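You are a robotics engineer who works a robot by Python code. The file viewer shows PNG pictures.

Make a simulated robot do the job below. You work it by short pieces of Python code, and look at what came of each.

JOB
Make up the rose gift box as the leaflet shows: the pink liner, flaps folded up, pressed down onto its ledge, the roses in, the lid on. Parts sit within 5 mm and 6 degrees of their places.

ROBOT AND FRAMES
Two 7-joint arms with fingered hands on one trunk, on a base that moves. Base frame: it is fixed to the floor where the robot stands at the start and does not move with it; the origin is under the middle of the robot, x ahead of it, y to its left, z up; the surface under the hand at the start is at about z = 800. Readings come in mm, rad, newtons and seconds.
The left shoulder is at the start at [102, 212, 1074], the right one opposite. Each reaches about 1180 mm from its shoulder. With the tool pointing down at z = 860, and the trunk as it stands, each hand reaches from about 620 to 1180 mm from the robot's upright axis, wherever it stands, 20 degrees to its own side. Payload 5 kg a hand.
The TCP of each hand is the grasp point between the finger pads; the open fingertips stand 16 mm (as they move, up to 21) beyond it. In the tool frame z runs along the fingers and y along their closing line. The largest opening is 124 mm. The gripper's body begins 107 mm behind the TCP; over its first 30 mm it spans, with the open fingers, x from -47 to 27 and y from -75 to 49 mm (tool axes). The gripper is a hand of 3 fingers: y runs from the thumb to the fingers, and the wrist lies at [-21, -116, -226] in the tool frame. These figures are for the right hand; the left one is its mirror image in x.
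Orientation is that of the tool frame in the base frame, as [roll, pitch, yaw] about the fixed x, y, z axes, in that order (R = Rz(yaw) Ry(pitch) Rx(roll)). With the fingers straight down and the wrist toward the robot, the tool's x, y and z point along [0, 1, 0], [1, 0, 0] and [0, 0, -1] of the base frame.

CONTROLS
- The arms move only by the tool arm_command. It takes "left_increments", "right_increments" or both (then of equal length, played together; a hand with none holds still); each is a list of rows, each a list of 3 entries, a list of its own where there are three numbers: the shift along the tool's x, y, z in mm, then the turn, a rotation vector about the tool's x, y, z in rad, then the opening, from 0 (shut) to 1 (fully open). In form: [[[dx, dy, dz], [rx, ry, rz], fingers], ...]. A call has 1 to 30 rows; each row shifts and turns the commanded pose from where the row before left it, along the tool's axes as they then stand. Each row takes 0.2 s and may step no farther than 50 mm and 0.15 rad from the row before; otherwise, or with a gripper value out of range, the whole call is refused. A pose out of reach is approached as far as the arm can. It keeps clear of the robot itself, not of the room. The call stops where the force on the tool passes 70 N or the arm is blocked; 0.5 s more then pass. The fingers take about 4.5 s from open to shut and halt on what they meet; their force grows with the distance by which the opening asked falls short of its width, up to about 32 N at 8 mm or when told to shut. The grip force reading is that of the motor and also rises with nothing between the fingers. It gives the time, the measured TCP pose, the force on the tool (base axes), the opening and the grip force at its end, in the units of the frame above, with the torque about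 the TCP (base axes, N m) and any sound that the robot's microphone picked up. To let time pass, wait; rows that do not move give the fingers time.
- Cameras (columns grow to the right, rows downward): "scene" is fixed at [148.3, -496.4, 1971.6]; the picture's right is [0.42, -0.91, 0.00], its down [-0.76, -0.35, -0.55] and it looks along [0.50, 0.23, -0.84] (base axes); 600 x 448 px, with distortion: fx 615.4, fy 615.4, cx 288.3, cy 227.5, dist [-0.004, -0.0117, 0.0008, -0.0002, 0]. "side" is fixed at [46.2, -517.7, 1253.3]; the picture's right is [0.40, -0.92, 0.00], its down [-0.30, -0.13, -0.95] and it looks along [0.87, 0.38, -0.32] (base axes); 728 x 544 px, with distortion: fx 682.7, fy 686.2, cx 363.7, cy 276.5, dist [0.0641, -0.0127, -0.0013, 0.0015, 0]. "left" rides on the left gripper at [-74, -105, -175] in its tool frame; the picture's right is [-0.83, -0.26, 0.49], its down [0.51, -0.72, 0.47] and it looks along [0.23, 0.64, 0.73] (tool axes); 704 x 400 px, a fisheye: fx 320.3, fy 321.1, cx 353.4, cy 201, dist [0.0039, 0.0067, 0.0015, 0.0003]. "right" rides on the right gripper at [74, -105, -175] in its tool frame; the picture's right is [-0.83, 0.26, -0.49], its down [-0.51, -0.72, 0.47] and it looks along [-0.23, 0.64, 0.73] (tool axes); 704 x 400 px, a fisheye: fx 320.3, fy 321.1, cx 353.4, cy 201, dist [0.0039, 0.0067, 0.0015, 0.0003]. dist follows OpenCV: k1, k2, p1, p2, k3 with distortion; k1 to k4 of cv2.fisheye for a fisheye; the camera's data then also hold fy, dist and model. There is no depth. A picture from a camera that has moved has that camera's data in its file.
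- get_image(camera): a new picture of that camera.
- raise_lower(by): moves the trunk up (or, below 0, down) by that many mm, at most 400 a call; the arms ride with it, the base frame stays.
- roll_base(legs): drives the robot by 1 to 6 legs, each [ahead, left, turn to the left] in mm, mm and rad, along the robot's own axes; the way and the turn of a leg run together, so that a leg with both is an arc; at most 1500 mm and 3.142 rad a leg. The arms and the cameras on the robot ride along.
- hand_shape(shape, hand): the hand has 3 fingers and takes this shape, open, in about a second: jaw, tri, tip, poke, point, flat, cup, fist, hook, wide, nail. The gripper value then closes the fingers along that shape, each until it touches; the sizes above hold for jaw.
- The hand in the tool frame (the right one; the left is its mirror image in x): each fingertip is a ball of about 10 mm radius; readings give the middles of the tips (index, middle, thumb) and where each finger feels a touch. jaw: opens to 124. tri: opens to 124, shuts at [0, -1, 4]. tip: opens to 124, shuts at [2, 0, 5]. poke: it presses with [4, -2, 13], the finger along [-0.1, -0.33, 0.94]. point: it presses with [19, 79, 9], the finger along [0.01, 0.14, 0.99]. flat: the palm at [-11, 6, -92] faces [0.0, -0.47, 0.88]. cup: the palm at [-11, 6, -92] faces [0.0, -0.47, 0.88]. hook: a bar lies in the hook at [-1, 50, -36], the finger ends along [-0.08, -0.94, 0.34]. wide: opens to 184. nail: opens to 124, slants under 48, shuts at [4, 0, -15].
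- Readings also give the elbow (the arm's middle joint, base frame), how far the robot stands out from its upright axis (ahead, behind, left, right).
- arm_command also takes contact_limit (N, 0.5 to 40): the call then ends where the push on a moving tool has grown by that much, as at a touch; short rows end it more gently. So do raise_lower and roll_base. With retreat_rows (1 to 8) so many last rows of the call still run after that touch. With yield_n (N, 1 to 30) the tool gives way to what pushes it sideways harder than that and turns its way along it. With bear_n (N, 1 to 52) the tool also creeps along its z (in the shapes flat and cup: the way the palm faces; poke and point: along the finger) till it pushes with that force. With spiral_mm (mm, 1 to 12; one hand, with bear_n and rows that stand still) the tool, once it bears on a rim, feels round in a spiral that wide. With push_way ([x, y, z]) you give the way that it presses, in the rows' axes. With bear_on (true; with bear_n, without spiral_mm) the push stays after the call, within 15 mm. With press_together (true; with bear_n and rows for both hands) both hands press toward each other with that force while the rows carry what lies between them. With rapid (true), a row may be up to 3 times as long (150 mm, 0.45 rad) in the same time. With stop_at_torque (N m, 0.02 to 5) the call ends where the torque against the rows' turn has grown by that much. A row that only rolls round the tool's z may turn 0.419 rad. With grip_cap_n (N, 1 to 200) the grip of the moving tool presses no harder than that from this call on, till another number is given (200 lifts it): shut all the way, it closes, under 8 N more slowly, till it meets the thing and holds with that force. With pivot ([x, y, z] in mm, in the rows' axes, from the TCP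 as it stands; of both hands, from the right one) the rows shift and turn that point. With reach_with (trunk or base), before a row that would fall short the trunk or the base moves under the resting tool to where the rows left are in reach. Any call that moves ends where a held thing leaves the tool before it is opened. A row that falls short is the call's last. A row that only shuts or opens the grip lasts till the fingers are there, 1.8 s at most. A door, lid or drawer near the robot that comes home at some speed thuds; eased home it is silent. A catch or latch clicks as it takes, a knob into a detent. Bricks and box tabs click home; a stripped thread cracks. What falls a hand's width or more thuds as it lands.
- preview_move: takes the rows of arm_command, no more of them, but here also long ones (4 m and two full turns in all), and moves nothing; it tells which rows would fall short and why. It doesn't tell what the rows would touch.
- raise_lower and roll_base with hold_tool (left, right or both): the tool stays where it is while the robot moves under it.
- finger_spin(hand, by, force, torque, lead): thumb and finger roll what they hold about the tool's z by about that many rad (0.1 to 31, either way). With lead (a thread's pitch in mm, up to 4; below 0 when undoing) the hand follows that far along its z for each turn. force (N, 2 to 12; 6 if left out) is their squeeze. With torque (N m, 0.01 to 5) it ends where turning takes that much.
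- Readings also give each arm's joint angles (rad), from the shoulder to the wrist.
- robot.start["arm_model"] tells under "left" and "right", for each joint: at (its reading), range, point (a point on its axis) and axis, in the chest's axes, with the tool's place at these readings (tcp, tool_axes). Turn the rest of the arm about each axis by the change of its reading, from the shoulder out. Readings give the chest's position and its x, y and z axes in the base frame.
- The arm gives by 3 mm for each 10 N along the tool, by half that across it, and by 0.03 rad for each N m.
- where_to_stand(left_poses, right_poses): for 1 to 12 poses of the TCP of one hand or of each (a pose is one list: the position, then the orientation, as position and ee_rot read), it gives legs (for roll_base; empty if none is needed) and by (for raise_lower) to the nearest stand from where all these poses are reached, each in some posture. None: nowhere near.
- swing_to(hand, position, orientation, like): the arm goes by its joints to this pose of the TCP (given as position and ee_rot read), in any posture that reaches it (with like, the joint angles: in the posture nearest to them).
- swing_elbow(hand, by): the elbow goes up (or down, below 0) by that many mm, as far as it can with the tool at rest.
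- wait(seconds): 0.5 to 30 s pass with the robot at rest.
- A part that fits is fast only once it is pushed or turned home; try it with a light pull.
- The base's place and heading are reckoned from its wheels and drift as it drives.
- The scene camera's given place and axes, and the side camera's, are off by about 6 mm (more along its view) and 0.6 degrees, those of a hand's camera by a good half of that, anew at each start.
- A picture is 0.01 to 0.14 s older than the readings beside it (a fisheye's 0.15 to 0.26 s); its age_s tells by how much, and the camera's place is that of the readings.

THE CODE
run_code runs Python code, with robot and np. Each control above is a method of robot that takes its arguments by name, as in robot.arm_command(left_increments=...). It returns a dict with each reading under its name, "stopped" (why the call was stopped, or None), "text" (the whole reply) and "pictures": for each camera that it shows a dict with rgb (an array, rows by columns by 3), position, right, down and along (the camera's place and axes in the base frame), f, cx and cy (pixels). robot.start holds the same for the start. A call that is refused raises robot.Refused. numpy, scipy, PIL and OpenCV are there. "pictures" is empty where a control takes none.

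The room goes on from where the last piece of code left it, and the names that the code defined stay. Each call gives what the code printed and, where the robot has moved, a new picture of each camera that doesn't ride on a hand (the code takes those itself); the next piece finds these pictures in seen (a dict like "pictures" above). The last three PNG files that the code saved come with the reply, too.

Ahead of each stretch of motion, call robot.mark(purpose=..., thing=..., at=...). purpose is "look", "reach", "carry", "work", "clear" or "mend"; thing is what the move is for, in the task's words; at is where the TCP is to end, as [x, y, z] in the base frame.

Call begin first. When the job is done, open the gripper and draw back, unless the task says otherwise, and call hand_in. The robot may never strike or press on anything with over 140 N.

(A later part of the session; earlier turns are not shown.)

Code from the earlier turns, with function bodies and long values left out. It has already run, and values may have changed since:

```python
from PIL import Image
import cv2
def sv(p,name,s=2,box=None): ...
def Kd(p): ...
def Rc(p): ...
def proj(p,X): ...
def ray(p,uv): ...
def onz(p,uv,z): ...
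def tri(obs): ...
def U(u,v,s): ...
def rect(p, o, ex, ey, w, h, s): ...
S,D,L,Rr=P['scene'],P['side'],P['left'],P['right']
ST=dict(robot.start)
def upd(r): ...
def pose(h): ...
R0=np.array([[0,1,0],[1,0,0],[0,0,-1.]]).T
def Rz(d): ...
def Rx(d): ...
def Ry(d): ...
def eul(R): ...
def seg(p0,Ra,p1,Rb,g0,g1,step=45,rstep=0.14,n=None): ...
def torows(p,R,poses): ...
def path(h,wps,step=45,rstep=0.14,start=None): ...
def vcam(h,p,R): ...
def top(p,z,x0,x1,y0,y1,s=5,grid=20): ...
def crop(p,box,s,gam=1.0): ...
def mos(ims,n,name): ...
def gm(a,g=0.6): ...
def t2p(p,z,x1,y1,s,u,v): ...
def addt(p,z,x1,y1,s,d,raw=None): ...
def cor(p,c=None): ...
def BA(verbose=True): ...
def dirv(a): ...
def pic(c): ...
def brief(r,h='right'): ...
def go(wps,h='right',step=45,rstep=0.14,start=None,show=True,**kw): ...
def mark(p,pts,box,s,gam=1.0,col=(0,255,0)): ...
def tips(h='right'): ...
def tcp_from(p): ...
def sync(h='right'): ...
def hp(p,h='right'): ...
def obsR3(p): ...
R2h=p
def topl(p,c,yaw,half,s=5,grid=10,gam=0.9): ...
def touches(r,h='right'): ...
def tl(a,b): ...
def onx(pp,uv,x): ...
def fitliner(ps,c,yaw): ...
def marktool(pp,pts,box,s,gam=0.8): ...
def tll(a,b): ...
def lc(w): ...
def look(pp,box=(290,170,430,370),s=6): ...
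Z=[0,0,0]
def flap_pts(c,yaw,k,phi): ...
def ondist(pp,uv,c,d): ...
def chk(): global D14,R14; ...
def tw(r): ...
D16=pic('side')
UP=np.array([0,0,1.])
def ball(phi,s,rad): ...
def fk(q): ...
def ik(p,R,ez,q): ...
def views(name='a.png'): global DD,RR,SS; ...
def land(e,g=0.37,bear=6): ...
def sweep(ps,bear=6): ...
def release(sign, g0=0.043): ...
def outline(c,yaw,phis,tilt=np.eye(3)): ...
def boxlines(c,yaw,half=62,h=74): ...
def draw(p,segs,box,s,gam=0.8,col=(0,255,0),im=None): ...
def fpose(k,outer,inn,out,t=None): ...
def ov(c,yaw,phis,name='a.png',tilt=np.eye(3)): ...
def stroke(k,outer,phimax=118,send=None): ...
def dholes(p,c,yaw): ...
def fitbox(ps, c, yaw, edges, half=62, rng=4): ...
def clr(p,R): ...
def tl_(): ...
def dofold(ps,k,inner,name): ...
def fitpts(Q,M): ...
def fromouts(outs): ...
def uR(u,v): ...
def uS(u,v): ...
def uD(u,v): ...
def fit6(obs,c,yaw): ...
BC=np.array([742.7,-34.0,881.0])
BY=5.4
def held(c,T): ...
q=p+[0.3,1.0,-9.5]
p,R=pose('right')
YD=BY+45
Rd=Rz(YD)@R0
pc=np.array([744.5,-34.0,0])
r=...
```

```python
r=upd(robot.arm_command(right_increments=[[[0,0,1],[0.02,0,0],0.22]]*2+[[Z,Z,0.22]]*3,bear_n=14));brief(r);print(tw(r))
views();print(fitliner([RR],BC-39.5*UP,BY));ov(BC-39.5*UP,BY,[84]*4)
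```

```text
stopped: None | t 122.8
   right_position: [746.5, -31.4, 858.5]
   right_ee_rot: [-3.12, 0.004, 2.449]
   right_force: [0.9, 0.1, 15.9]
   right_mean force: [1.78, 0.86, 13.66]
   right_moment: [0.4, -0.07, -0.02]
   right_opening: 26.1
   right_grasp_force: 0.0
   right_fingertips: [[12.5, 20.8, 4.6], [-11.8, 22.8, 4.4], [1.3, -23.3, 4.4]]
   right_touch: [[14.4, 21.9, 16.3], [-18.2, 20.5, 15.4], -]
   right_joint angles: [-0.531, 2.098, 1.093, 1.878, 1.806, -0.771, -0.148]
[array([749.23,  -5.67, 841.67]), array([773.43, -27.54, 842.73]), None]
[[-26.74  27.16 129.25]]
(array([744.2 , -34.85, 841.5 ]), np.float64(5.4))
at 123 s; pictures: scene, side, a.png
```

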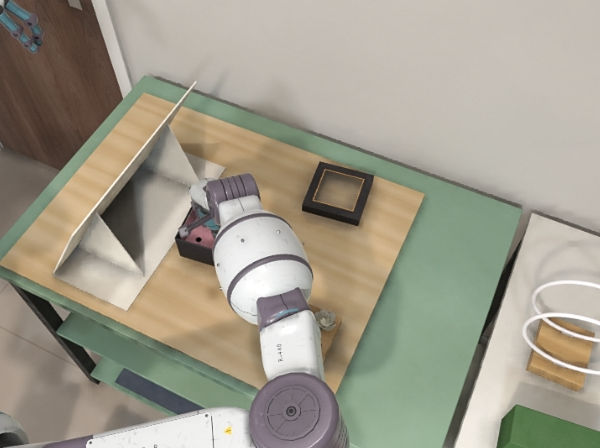

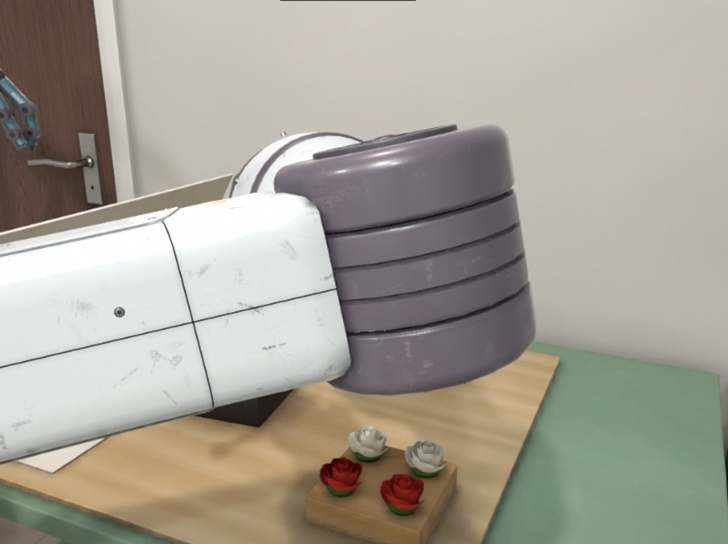

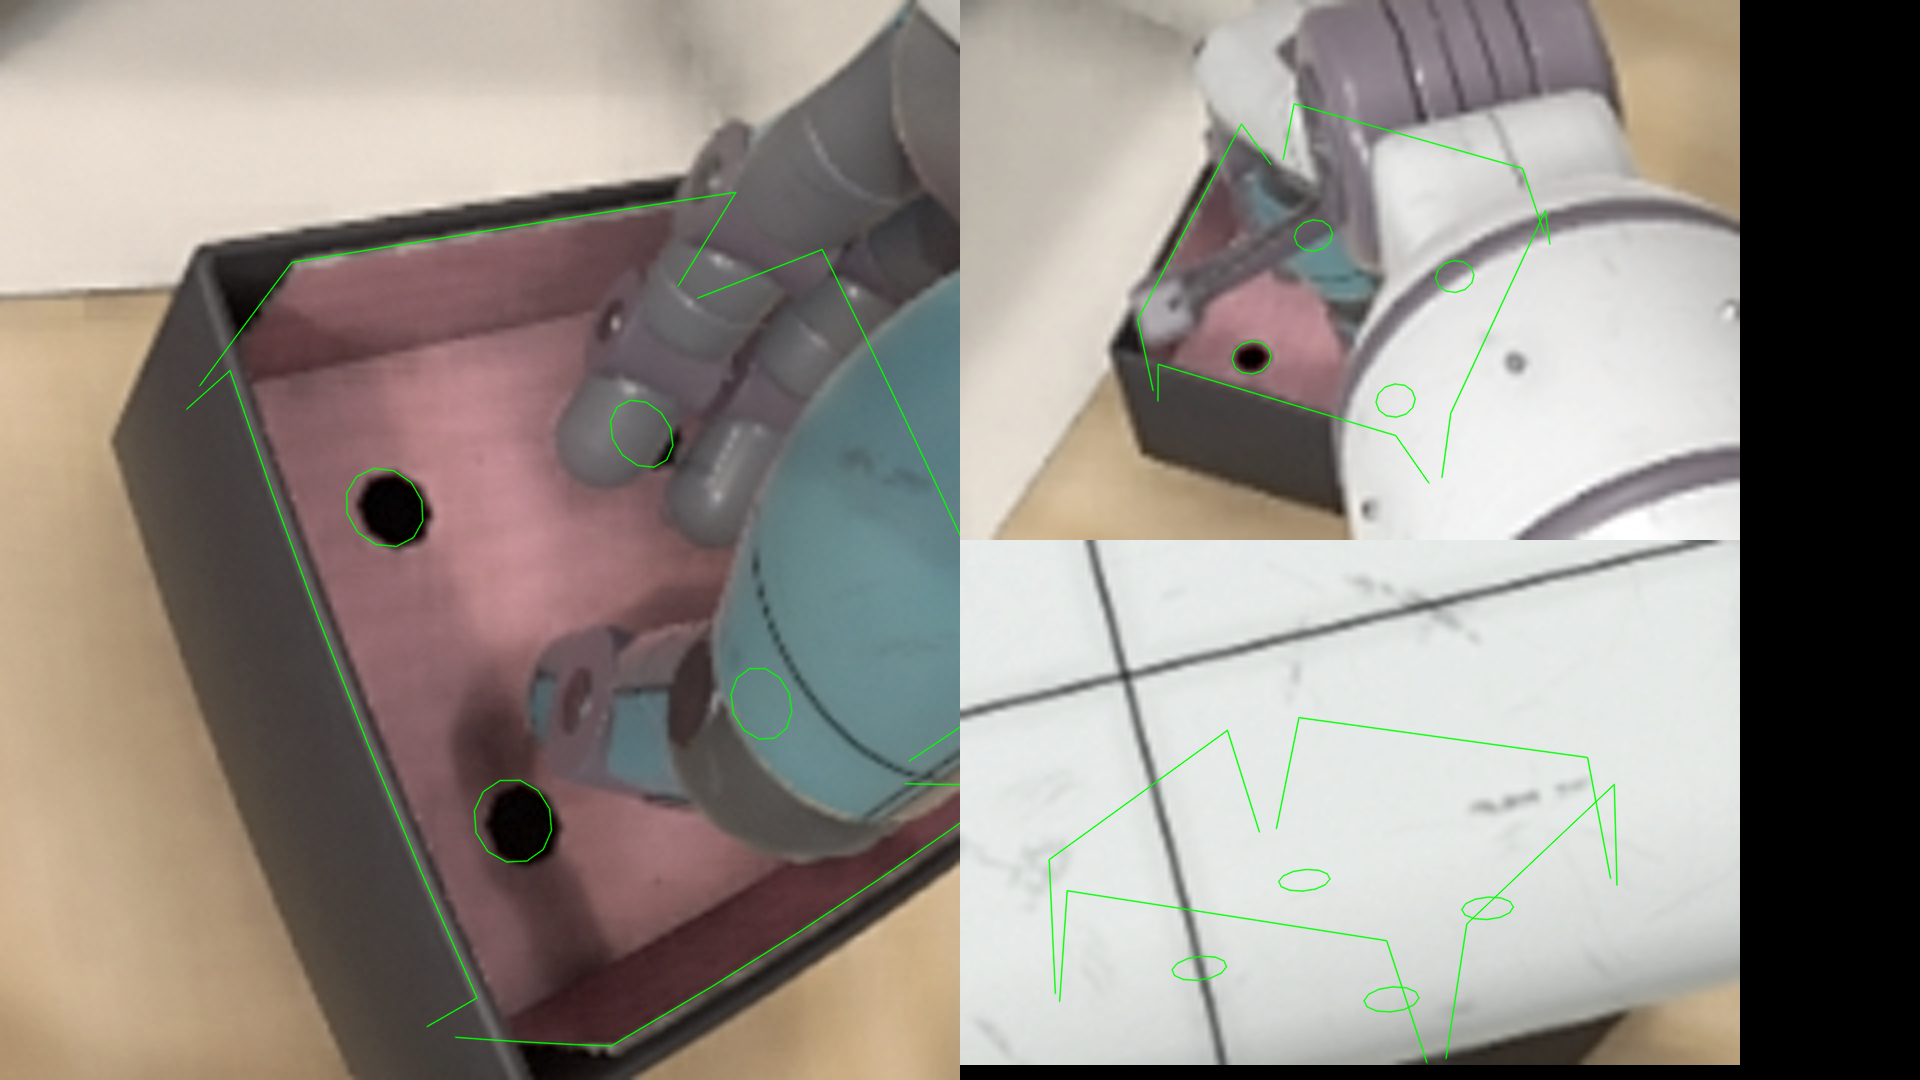

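```python
Dq=D16
ro={}
for n,s_,d_,r2,r0 in(('WL',(736,768),(368,440),(405,440),(235,455)),('WR',(812,800),(425,456),(364,693),(305,508)),('RL',(699,837),(341,472),(175,385),(182,528)),('RR',(776,872),(402,490),(100,625),(254,582))):
    ro[n],e_=tri([(cor(S),U(*s_,2.5)),(cor(Dq),d_),(cor(R2h),U(*r2,2)),(cor(Rr),U(*r0,2))]);print(n,ro[n],e_)
print('block corner',tri([(cor(S),U(854,793,2.5)),(cor(Rr),U(352,506,2)),(cor(D),U(937,772,5)+(270,310))]))
def rings(c,spec): return [[np.array([c[0],c[1],z])+rad*dirv(a) for a in range(0,361,20)] for z,rad in spec]
sg=[s for n in ro for s in rings(ro[n],[(840,12),(866,24)])]
Image.fromarray(crop(Dq,(300,410,465,540),9,0.6)).save('a.png')
Image.fromarray(draw(Dq,sg,(300,410,465,540),9,0.6)).save('b.png')
Image.fromarray(draw(R2h,sg,(0,140,260,400),5,0.6)).save('c.png')
```

```text
WL [ 645.54 -267.35  853.57] [array([ 0.2, -0.4]), array([-0.5, -0.2]), array([0.9, 0.4]), array([-0.2,  0.9])]
WR [ 644.26 -333.5   851.72] [array([0. , 0.3]), array([-0.1, -0.1]), array([0.6, 1.3]), array([-0.4, -0.4])]
RL [ 578.97 -266.6   853.98] [array([0.5, 0.1]), array([-0.4,  0.2]), array([ 1. , -2.8]), array([0.4, 0.5])]
RR [ 577.72 -331.78  852.98] [array([ 0.2, -0.1]), array([-0.9,  0. ]), array([-0.3,  0.7]), array([ 0.1, -0. ])]
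block corner (array([ 671.7 , -360.  ,  833.08]), [array([0.3, 0.6]), array([ 0.3, -0.5]), array([-1. , -0.3])])
at 123 s; pictures: a.png, b.png, c.png
```

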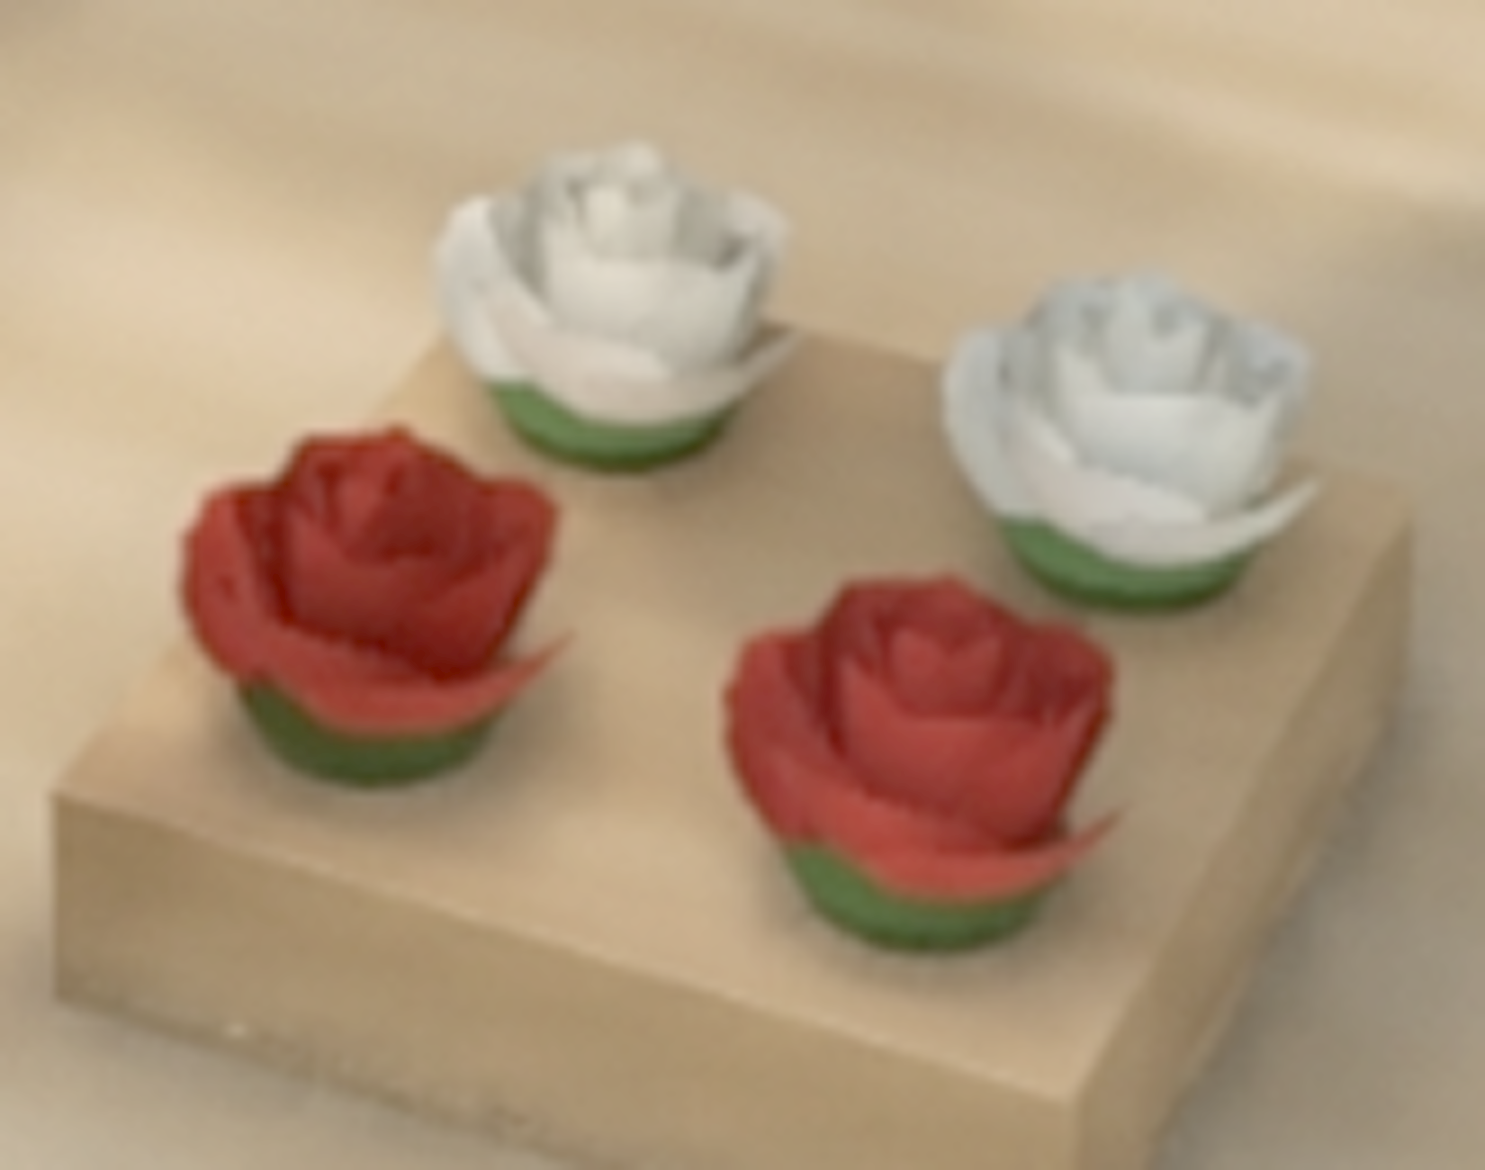

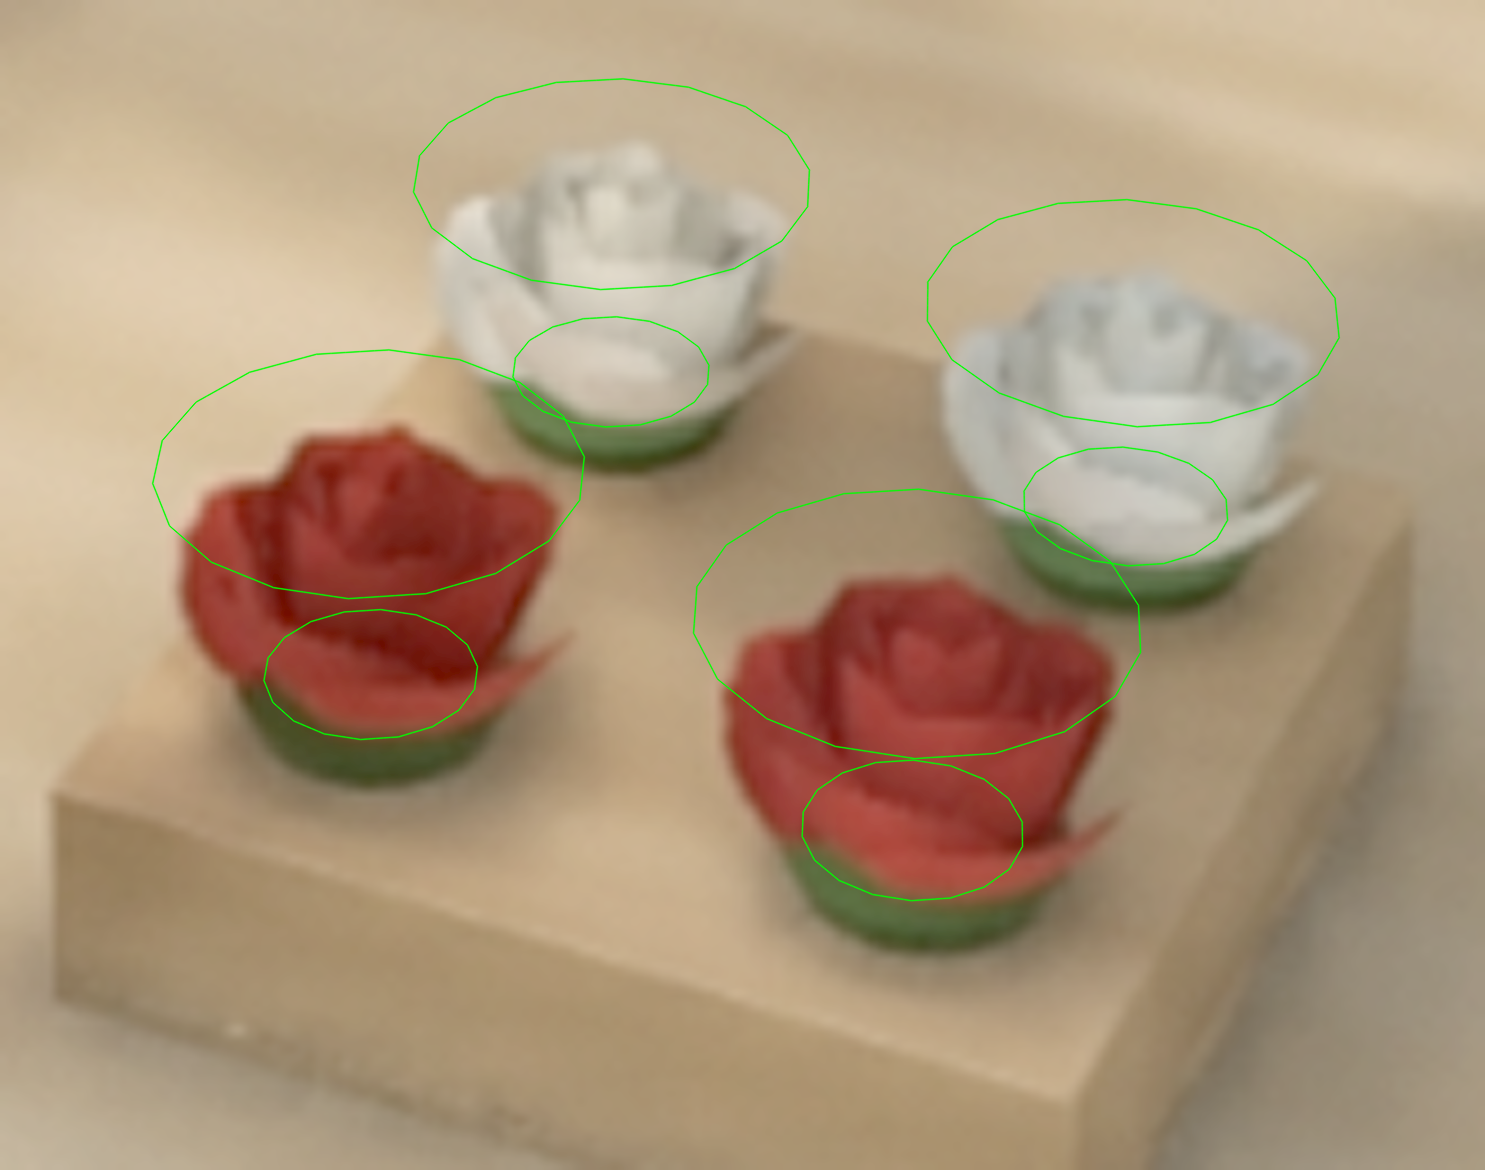

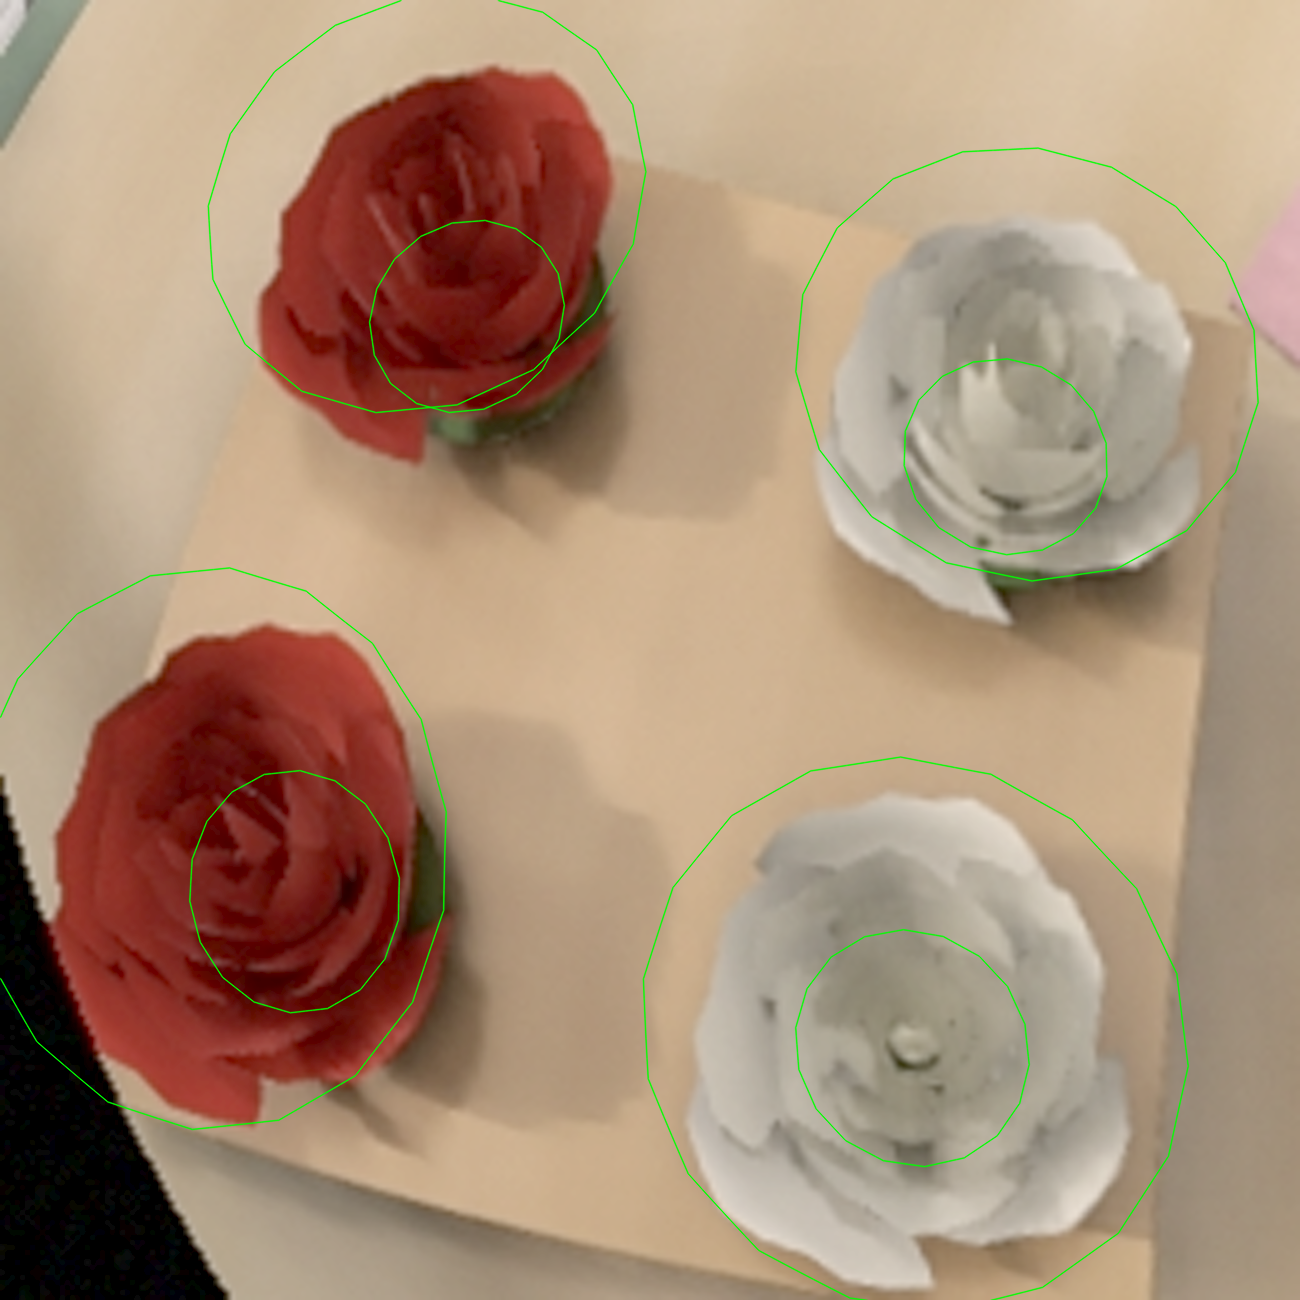

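```python
ro=dict(WL=np.array([645.3,-267.6,833]),WR=np.array([644.3,-333.5,833]),RL=np.array([579.3,-266.6,833]),RR=np.array([578.3,-332.5,833]))
p,R=pose('right');Rg=Rz(47)@R0
robot.mark(purpose='clear',thing='pink liner',at=[735,-55,920])
r=go([(p+42*UP,Rd,0.22,21),(np.array([730,-70,920.]),Rd,0.5,25)],show=False)
r=upd(robot.hand_shape(shape='tip',hand='right'));brief(r)
RB=hp(pic('right'));print(fitliner([RB],BC-39.5*UP,BY))
robot.mark(purpose='reach',thing='white rose',at=(ro['WL']+27.5*UP).tolist())
wps=[(ro['WL']+62*UP-Rg@[1.5,0,0],Rg,0.48,18)]
pv=robot.preview_move(right_increments=path('right',wps+[(ro['WL']+25*UP,Rg,.5),(ro['RR']+25*UP,Rg,.5)]))['text'];print(pv)
if pv.startswith('every'): r=go(wps)
def rview(c,name='a.png',spec=((0,14),(20,21.5))):
    global RR,SS,DD
    RR=hp(pic('right'));SS=pic('scene');DD=pic('side')
    sg=rings(c,[(c[2]+z,rad) for z,rad in spec])
    def bx(p,w,h):
        u=proj(cor(p),c+15*UP)[0];x=int(np.clip(u[0]-w//2,0,p['rgb'].shape[1]-w));y=int(np.clip(u[1]-h//2,0,p['rgb'].shape[0]-h));return (x,y,x+w,y+h)
    mos([draw(RR,sg,(240,190,430,400),5,0.7),np.vstack([draw(SS,sg,bx(SS,70,50),10,0.7),draw(DD,sg,bx(DD,100,80),7,0.7)])],2,name)
rview(ro['WL'])
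mos([topl(q,BC-39.5*UP,BY,90,4) for q in(RB,SS)],2,'b.png')
```

```text
stopped: None | t 125.0
   right_position: [729.1, -72.1, 909.9]
   right_ee_rot: [-3.124, 0.0, 2.448]
   right_force: [0.2, 0.0, 0.3]
   right_moment: [0.03, 0.02, 0.0]
   right_opening: 118.1
   right_grasp_force: 0.0
   right_fingertips: [[1.5, 70.9, 3.3], [-12.9, -5.1, -53.6], [-0.6, -72.3, 1.9]]
   right_joint angles: [-0.443, 2.012, 1.108, 1.892, 1.887, -0.874, -0.222]
[[ 28.84  26.39 106.  ]
 [ 28.66 -30.31 117.56]
 [-27.96  26.52 123.38]
 [-27.99 -30.24 130.25]]
(array([743.27, -35.86, 841.5 ]), np.float64(5.299056713082747))
every row is in reach
right fingertips at the last pose, as now bent (base frame): [[627.0, -279.0, 858.0], [585.0, -344.0, 915.0], [530.0, -385.0, 859.0]]
stopped: None | t 127.9
   right_position: [649.1, -268.1, 899.1]
   right_ee_rot: [-3.141, 0.005, 2.397]
   right_force: [0.2, 0.3, -0.7]
   right_moment: [0.07, 0.0, 0.02]
   right_opening: 59.2
   right_grasp_force: 0.0
   right_fingertips: [[-0.2, 38.4, 4.9], [-12.4, -3.6, -56.3], [0.0, -39.6, 4.6]]
   right_joint angles: [-0.333, 1.627, 1.073, 1.88, 1.941, -1.079, -0.538]
at 128 s; pictures: scene, side, a.png, b.png
```

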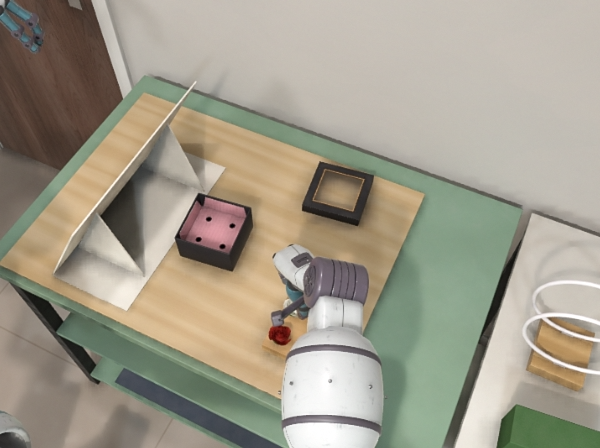

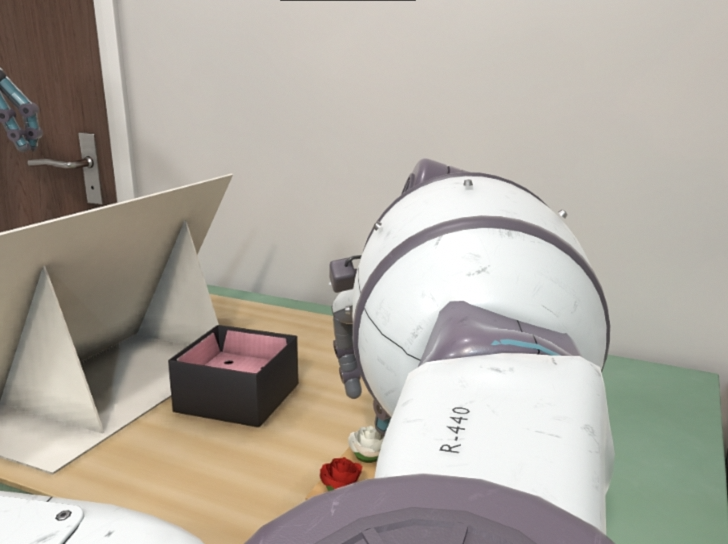

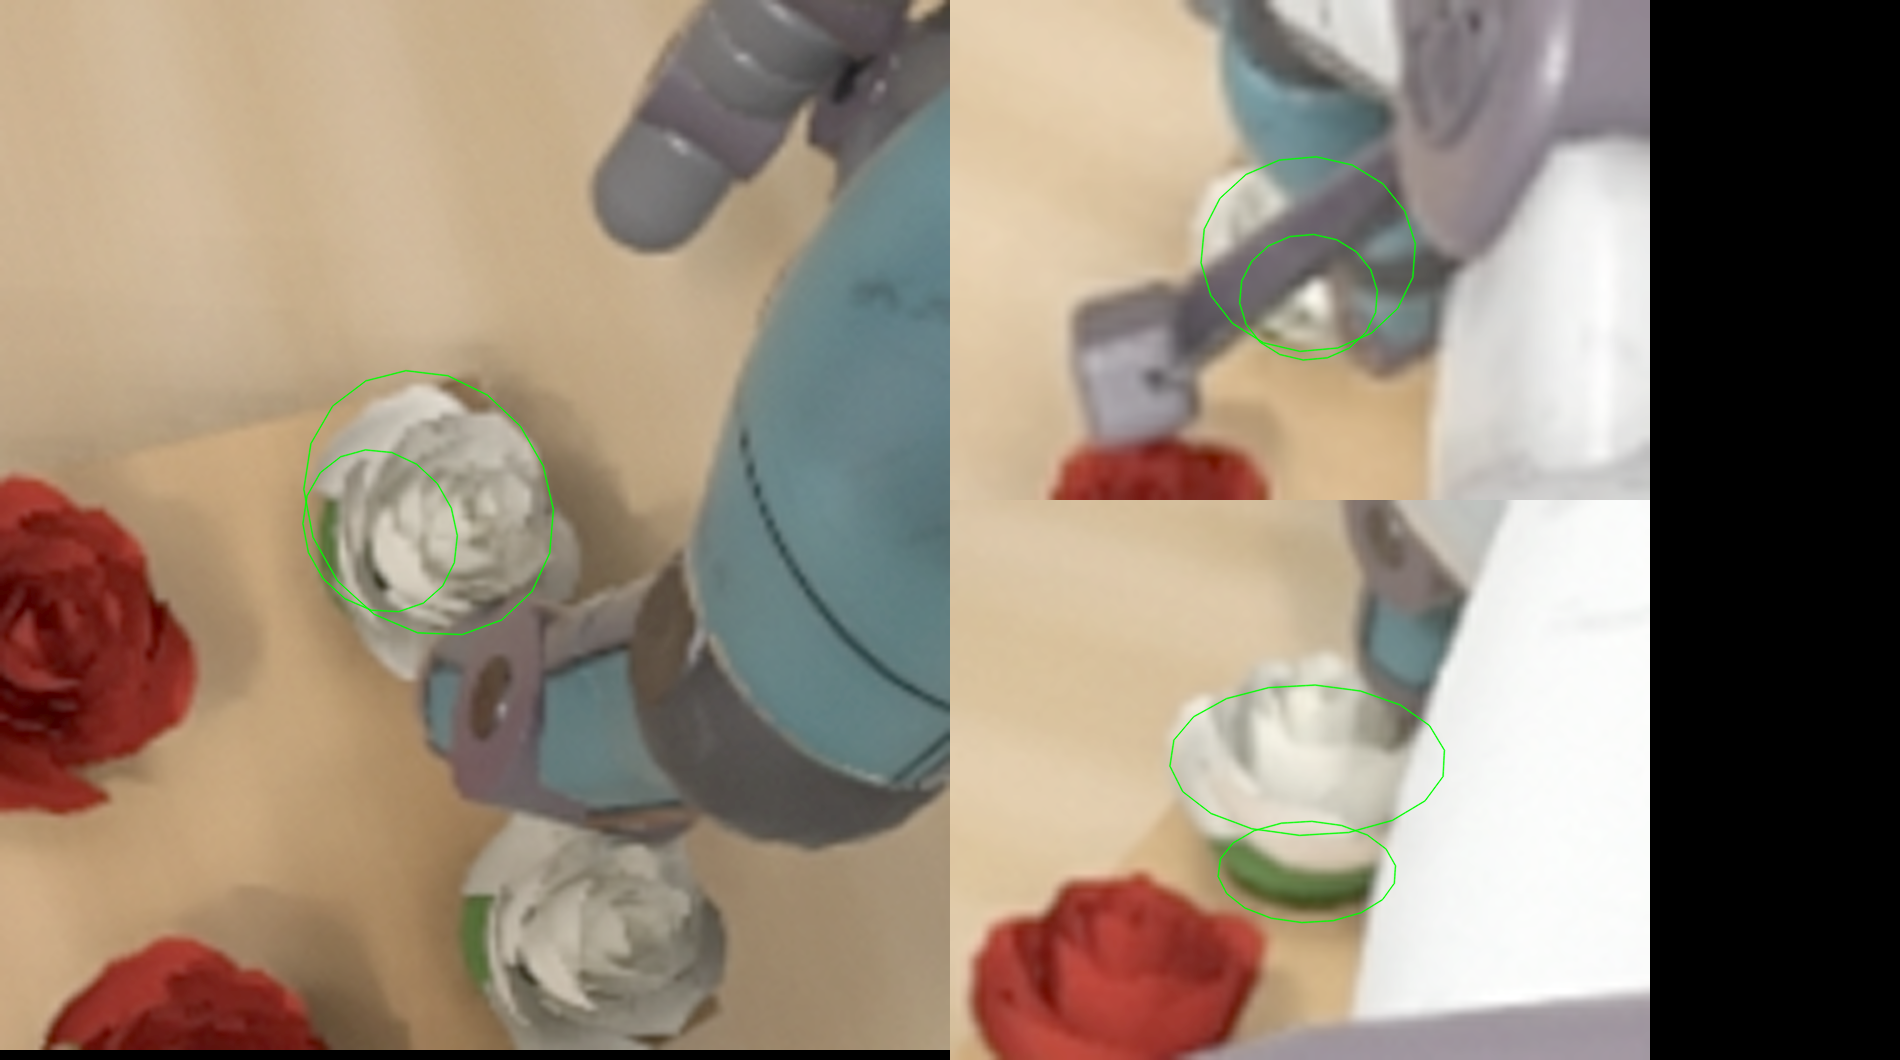

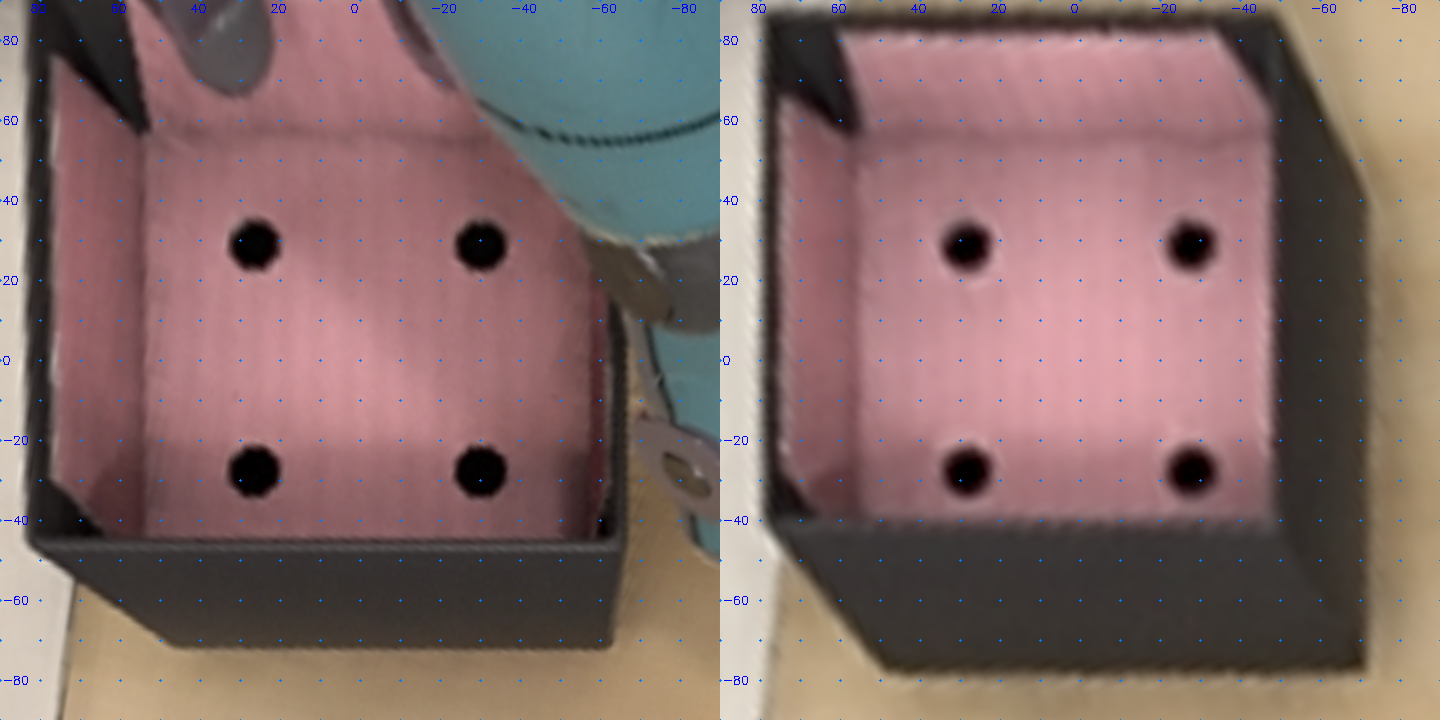

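```python
print(pose('right'))
print(ro)
print(ST.keys())
```

```text
(array([ 649.1, -268.1,  899.1]), array([[-0.74,  0.68,  0.  ],
       [ 0.68,  0.74, -0.  ],
       [-0.  , -0.  , -1.  ]]))
{'WL': array([ 645.3, -267.6,  833. ]), 'WR': array([ 644.3, -333.5,  833. ]), 'RL': array([ 579.3, -266.6,  833. ]), 'RR': array([ 578.3, -332.5,  833. ])}
dict_keys(['stopped', 'text', 'clock', 'left_position', 'left_ee_rot', 'left_force', 'left_moment', 'left_opening', 'left_grasp_force', 'left_shape', 'left_fingertips', 'left_joint angles', 'left_elbow', 'right_position', 'right_ee_rot', 'right_force', 'right_moment', 'right_opening', 'right_grasp_force', 'right_shape', 'right_fingertips', 'right_joint angles', 'right_elbow', 'trunk travel left (down, up)', 'robot x, y, heading', 'stands out', 'chest position', 'chest axes', 'pictures', 'arm_model', "left joints allow a turn about the tool's z of", "right joints allow a turn about the tool's z of", 'left_mean force', 'right_mean force', 'right_touch', 'stopped in row 15 (right hand)', 'stopped in row 3 (right hand)', 'stopped in row 5 (right hand)', 'stopped in row 22 (right hand)'])
at 128 s; pictures: none, as the robot has not moved
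```

```python
rview(ro['WL'],'a.png')
sv(np.hstack([SS['rgb'],cv2.resize(DD['rgb'],(600,448))]),'b.png') if 'sv' in globals() else None
sv(cv2.resize(RR['rgb'],None,fx=2,fy=2),'c.png')
print(ST['text'])
```

```text
clock: 127.9
left_position: [838.9, 493.5, 1106.2]
left_ee_rot: [3.137, 0.0, 0.386]
left_force: [-0.2, 0.3, 0.2]
left_moment: [-0.02, -0.01, -0.02]
left_opening: 123.8
left_grasp_force: 0.0
left_shape: jaw
left_fingertips: [[-9.1, 70.4, 3.5], [16.7, 71.2, 5.2], [-0.2, -72.1, 2.6]]
left_joint angles: [2.066, 0.674, -0.618, 1.271, 1.578, -1.822, -0.595]
left_elbow: [490.5, 693.9, 1043.9]
right_position: [649.1, -268.1, 899.1]
right_ee_rot: [-3.141, 0.005, 2.397]
right_force: [0.2, 0.3, -0.7]
right_moment: [0.07, 0.0, 0.02]
right_opening: 59.2
right_grasp_force: 0.0
right_shape: tip
right_fingertips: [[-0.2, 38.4, 4.9], [-12.4, -3.6, -56.3], [0.0, -39.6, 4.6]]
right_joint angles: [-0.333, 1.627, 1.073, 1.88, 1.941, -1.079, -0.538]
right_elbow: [159.5, -489.2, 1089.0]
right joints allow a turn about the tool's z of: [3.142, -2.618]
trunk travel left (down, up): [-260.0, 303.0]
robot x, y, heading: [3.0, 200.3, 0.002]
stands out: [900.0, 299.0, 586.0, 763.0]
chest position: [86.4, 200.0, 1080.5]
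chest axes: [[0.7988, -0.0001, -0.6016], [0.0003, 1.0, 0.0003], [0.6016, -0.0004, 0.7988]]
at 128 s; pictures: a.png
```

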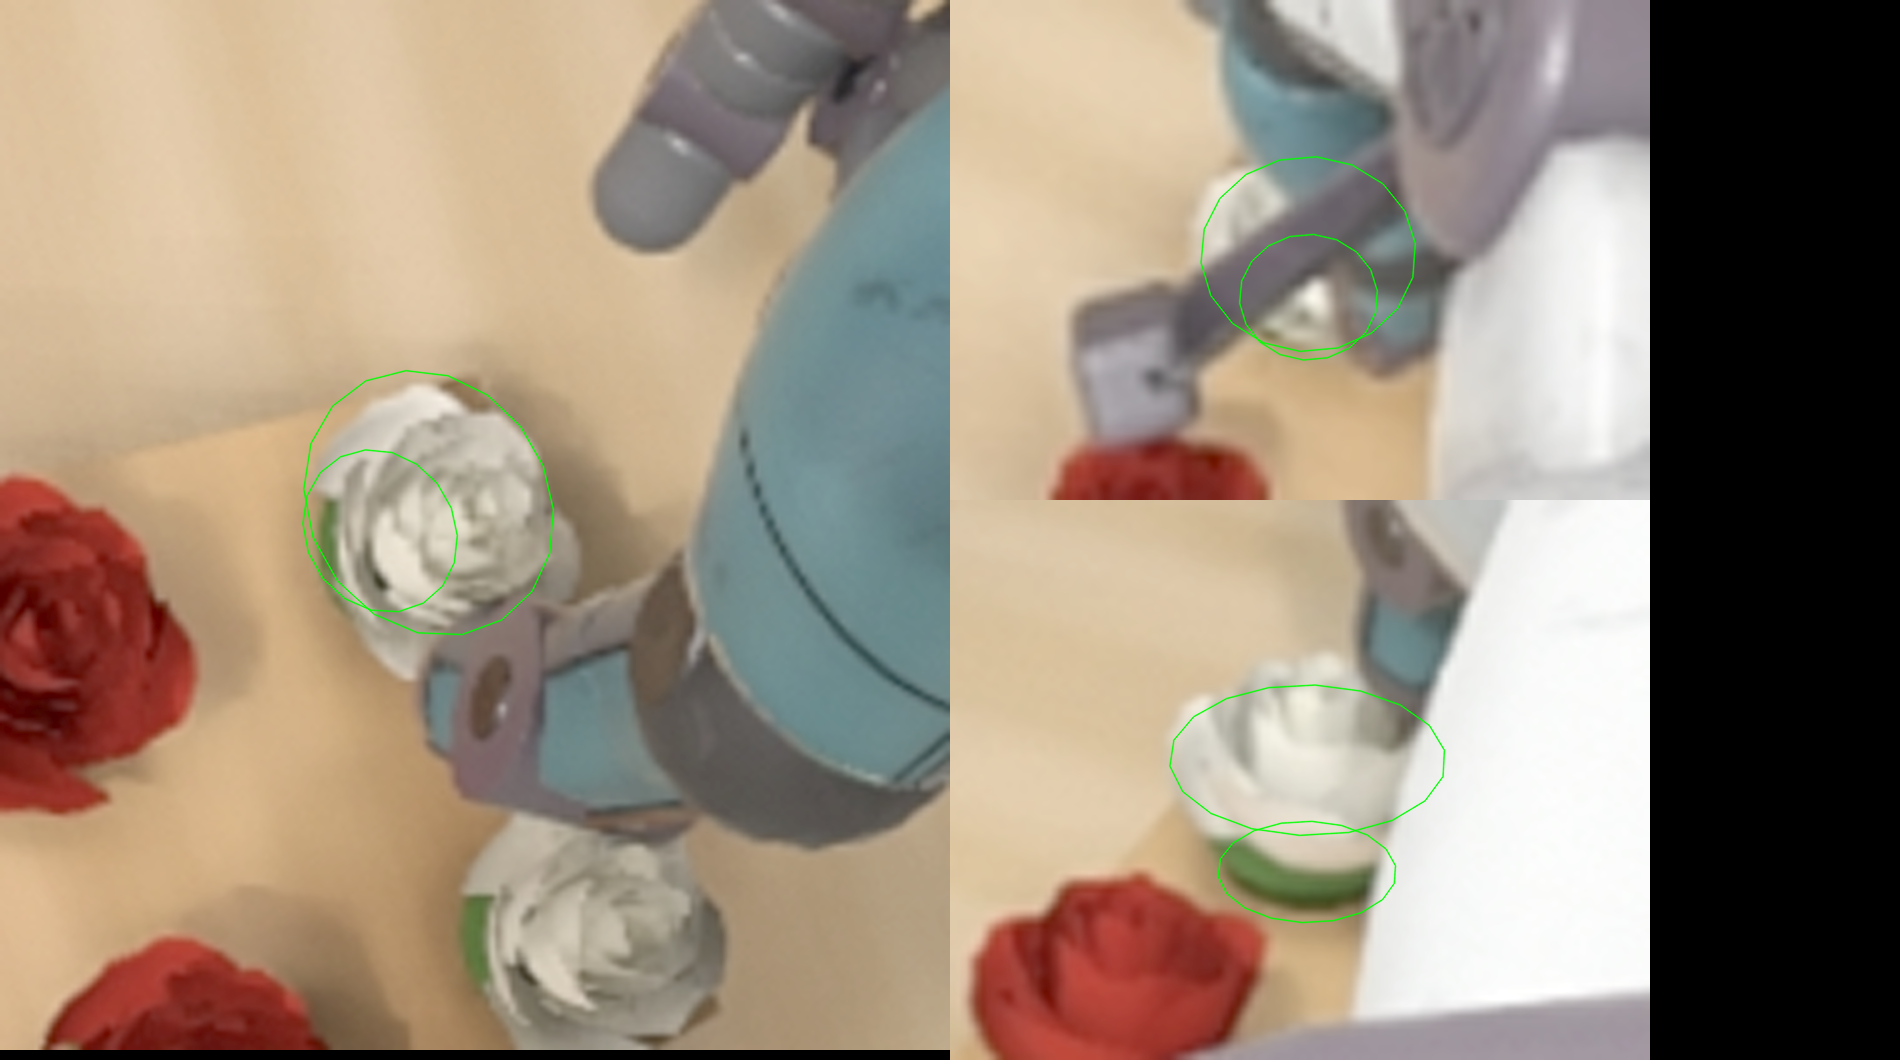

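```python
tg=np.array([645.8,-269.0,860.5])
robot.mark(purpose='reach',thing='white rose',at=tg.tolist())
r=go([([645.8,-269.0,885],Rg,0.48,10),(tg,Rg,0.48,10)],contact_limit=5)
rview(ro['WL'])
```

```text
stopped: None | t 130.1
   right_position: [644.5, -267.2, 859.5]
   right_ee_rot: [3.139, -0.005, 2.388]
   right_force: [0.3, 0.2, -0.1]
   right_moment: [0.0, 0.0, 0.01]
   right_opening: 59.2
   right_grasp_force: 0.1
   right_fingertips: [[-0.2, 38.4, 4.9], [-12.4, -3.6, -56.3], [0.0, -39.6, 4.6]]
   right_joint angles: [-0.361, 1.611, 1.025, 1.892, 1.925, -1.011, -0.555]
at 130 s; pictures: scene, side, a.png
```

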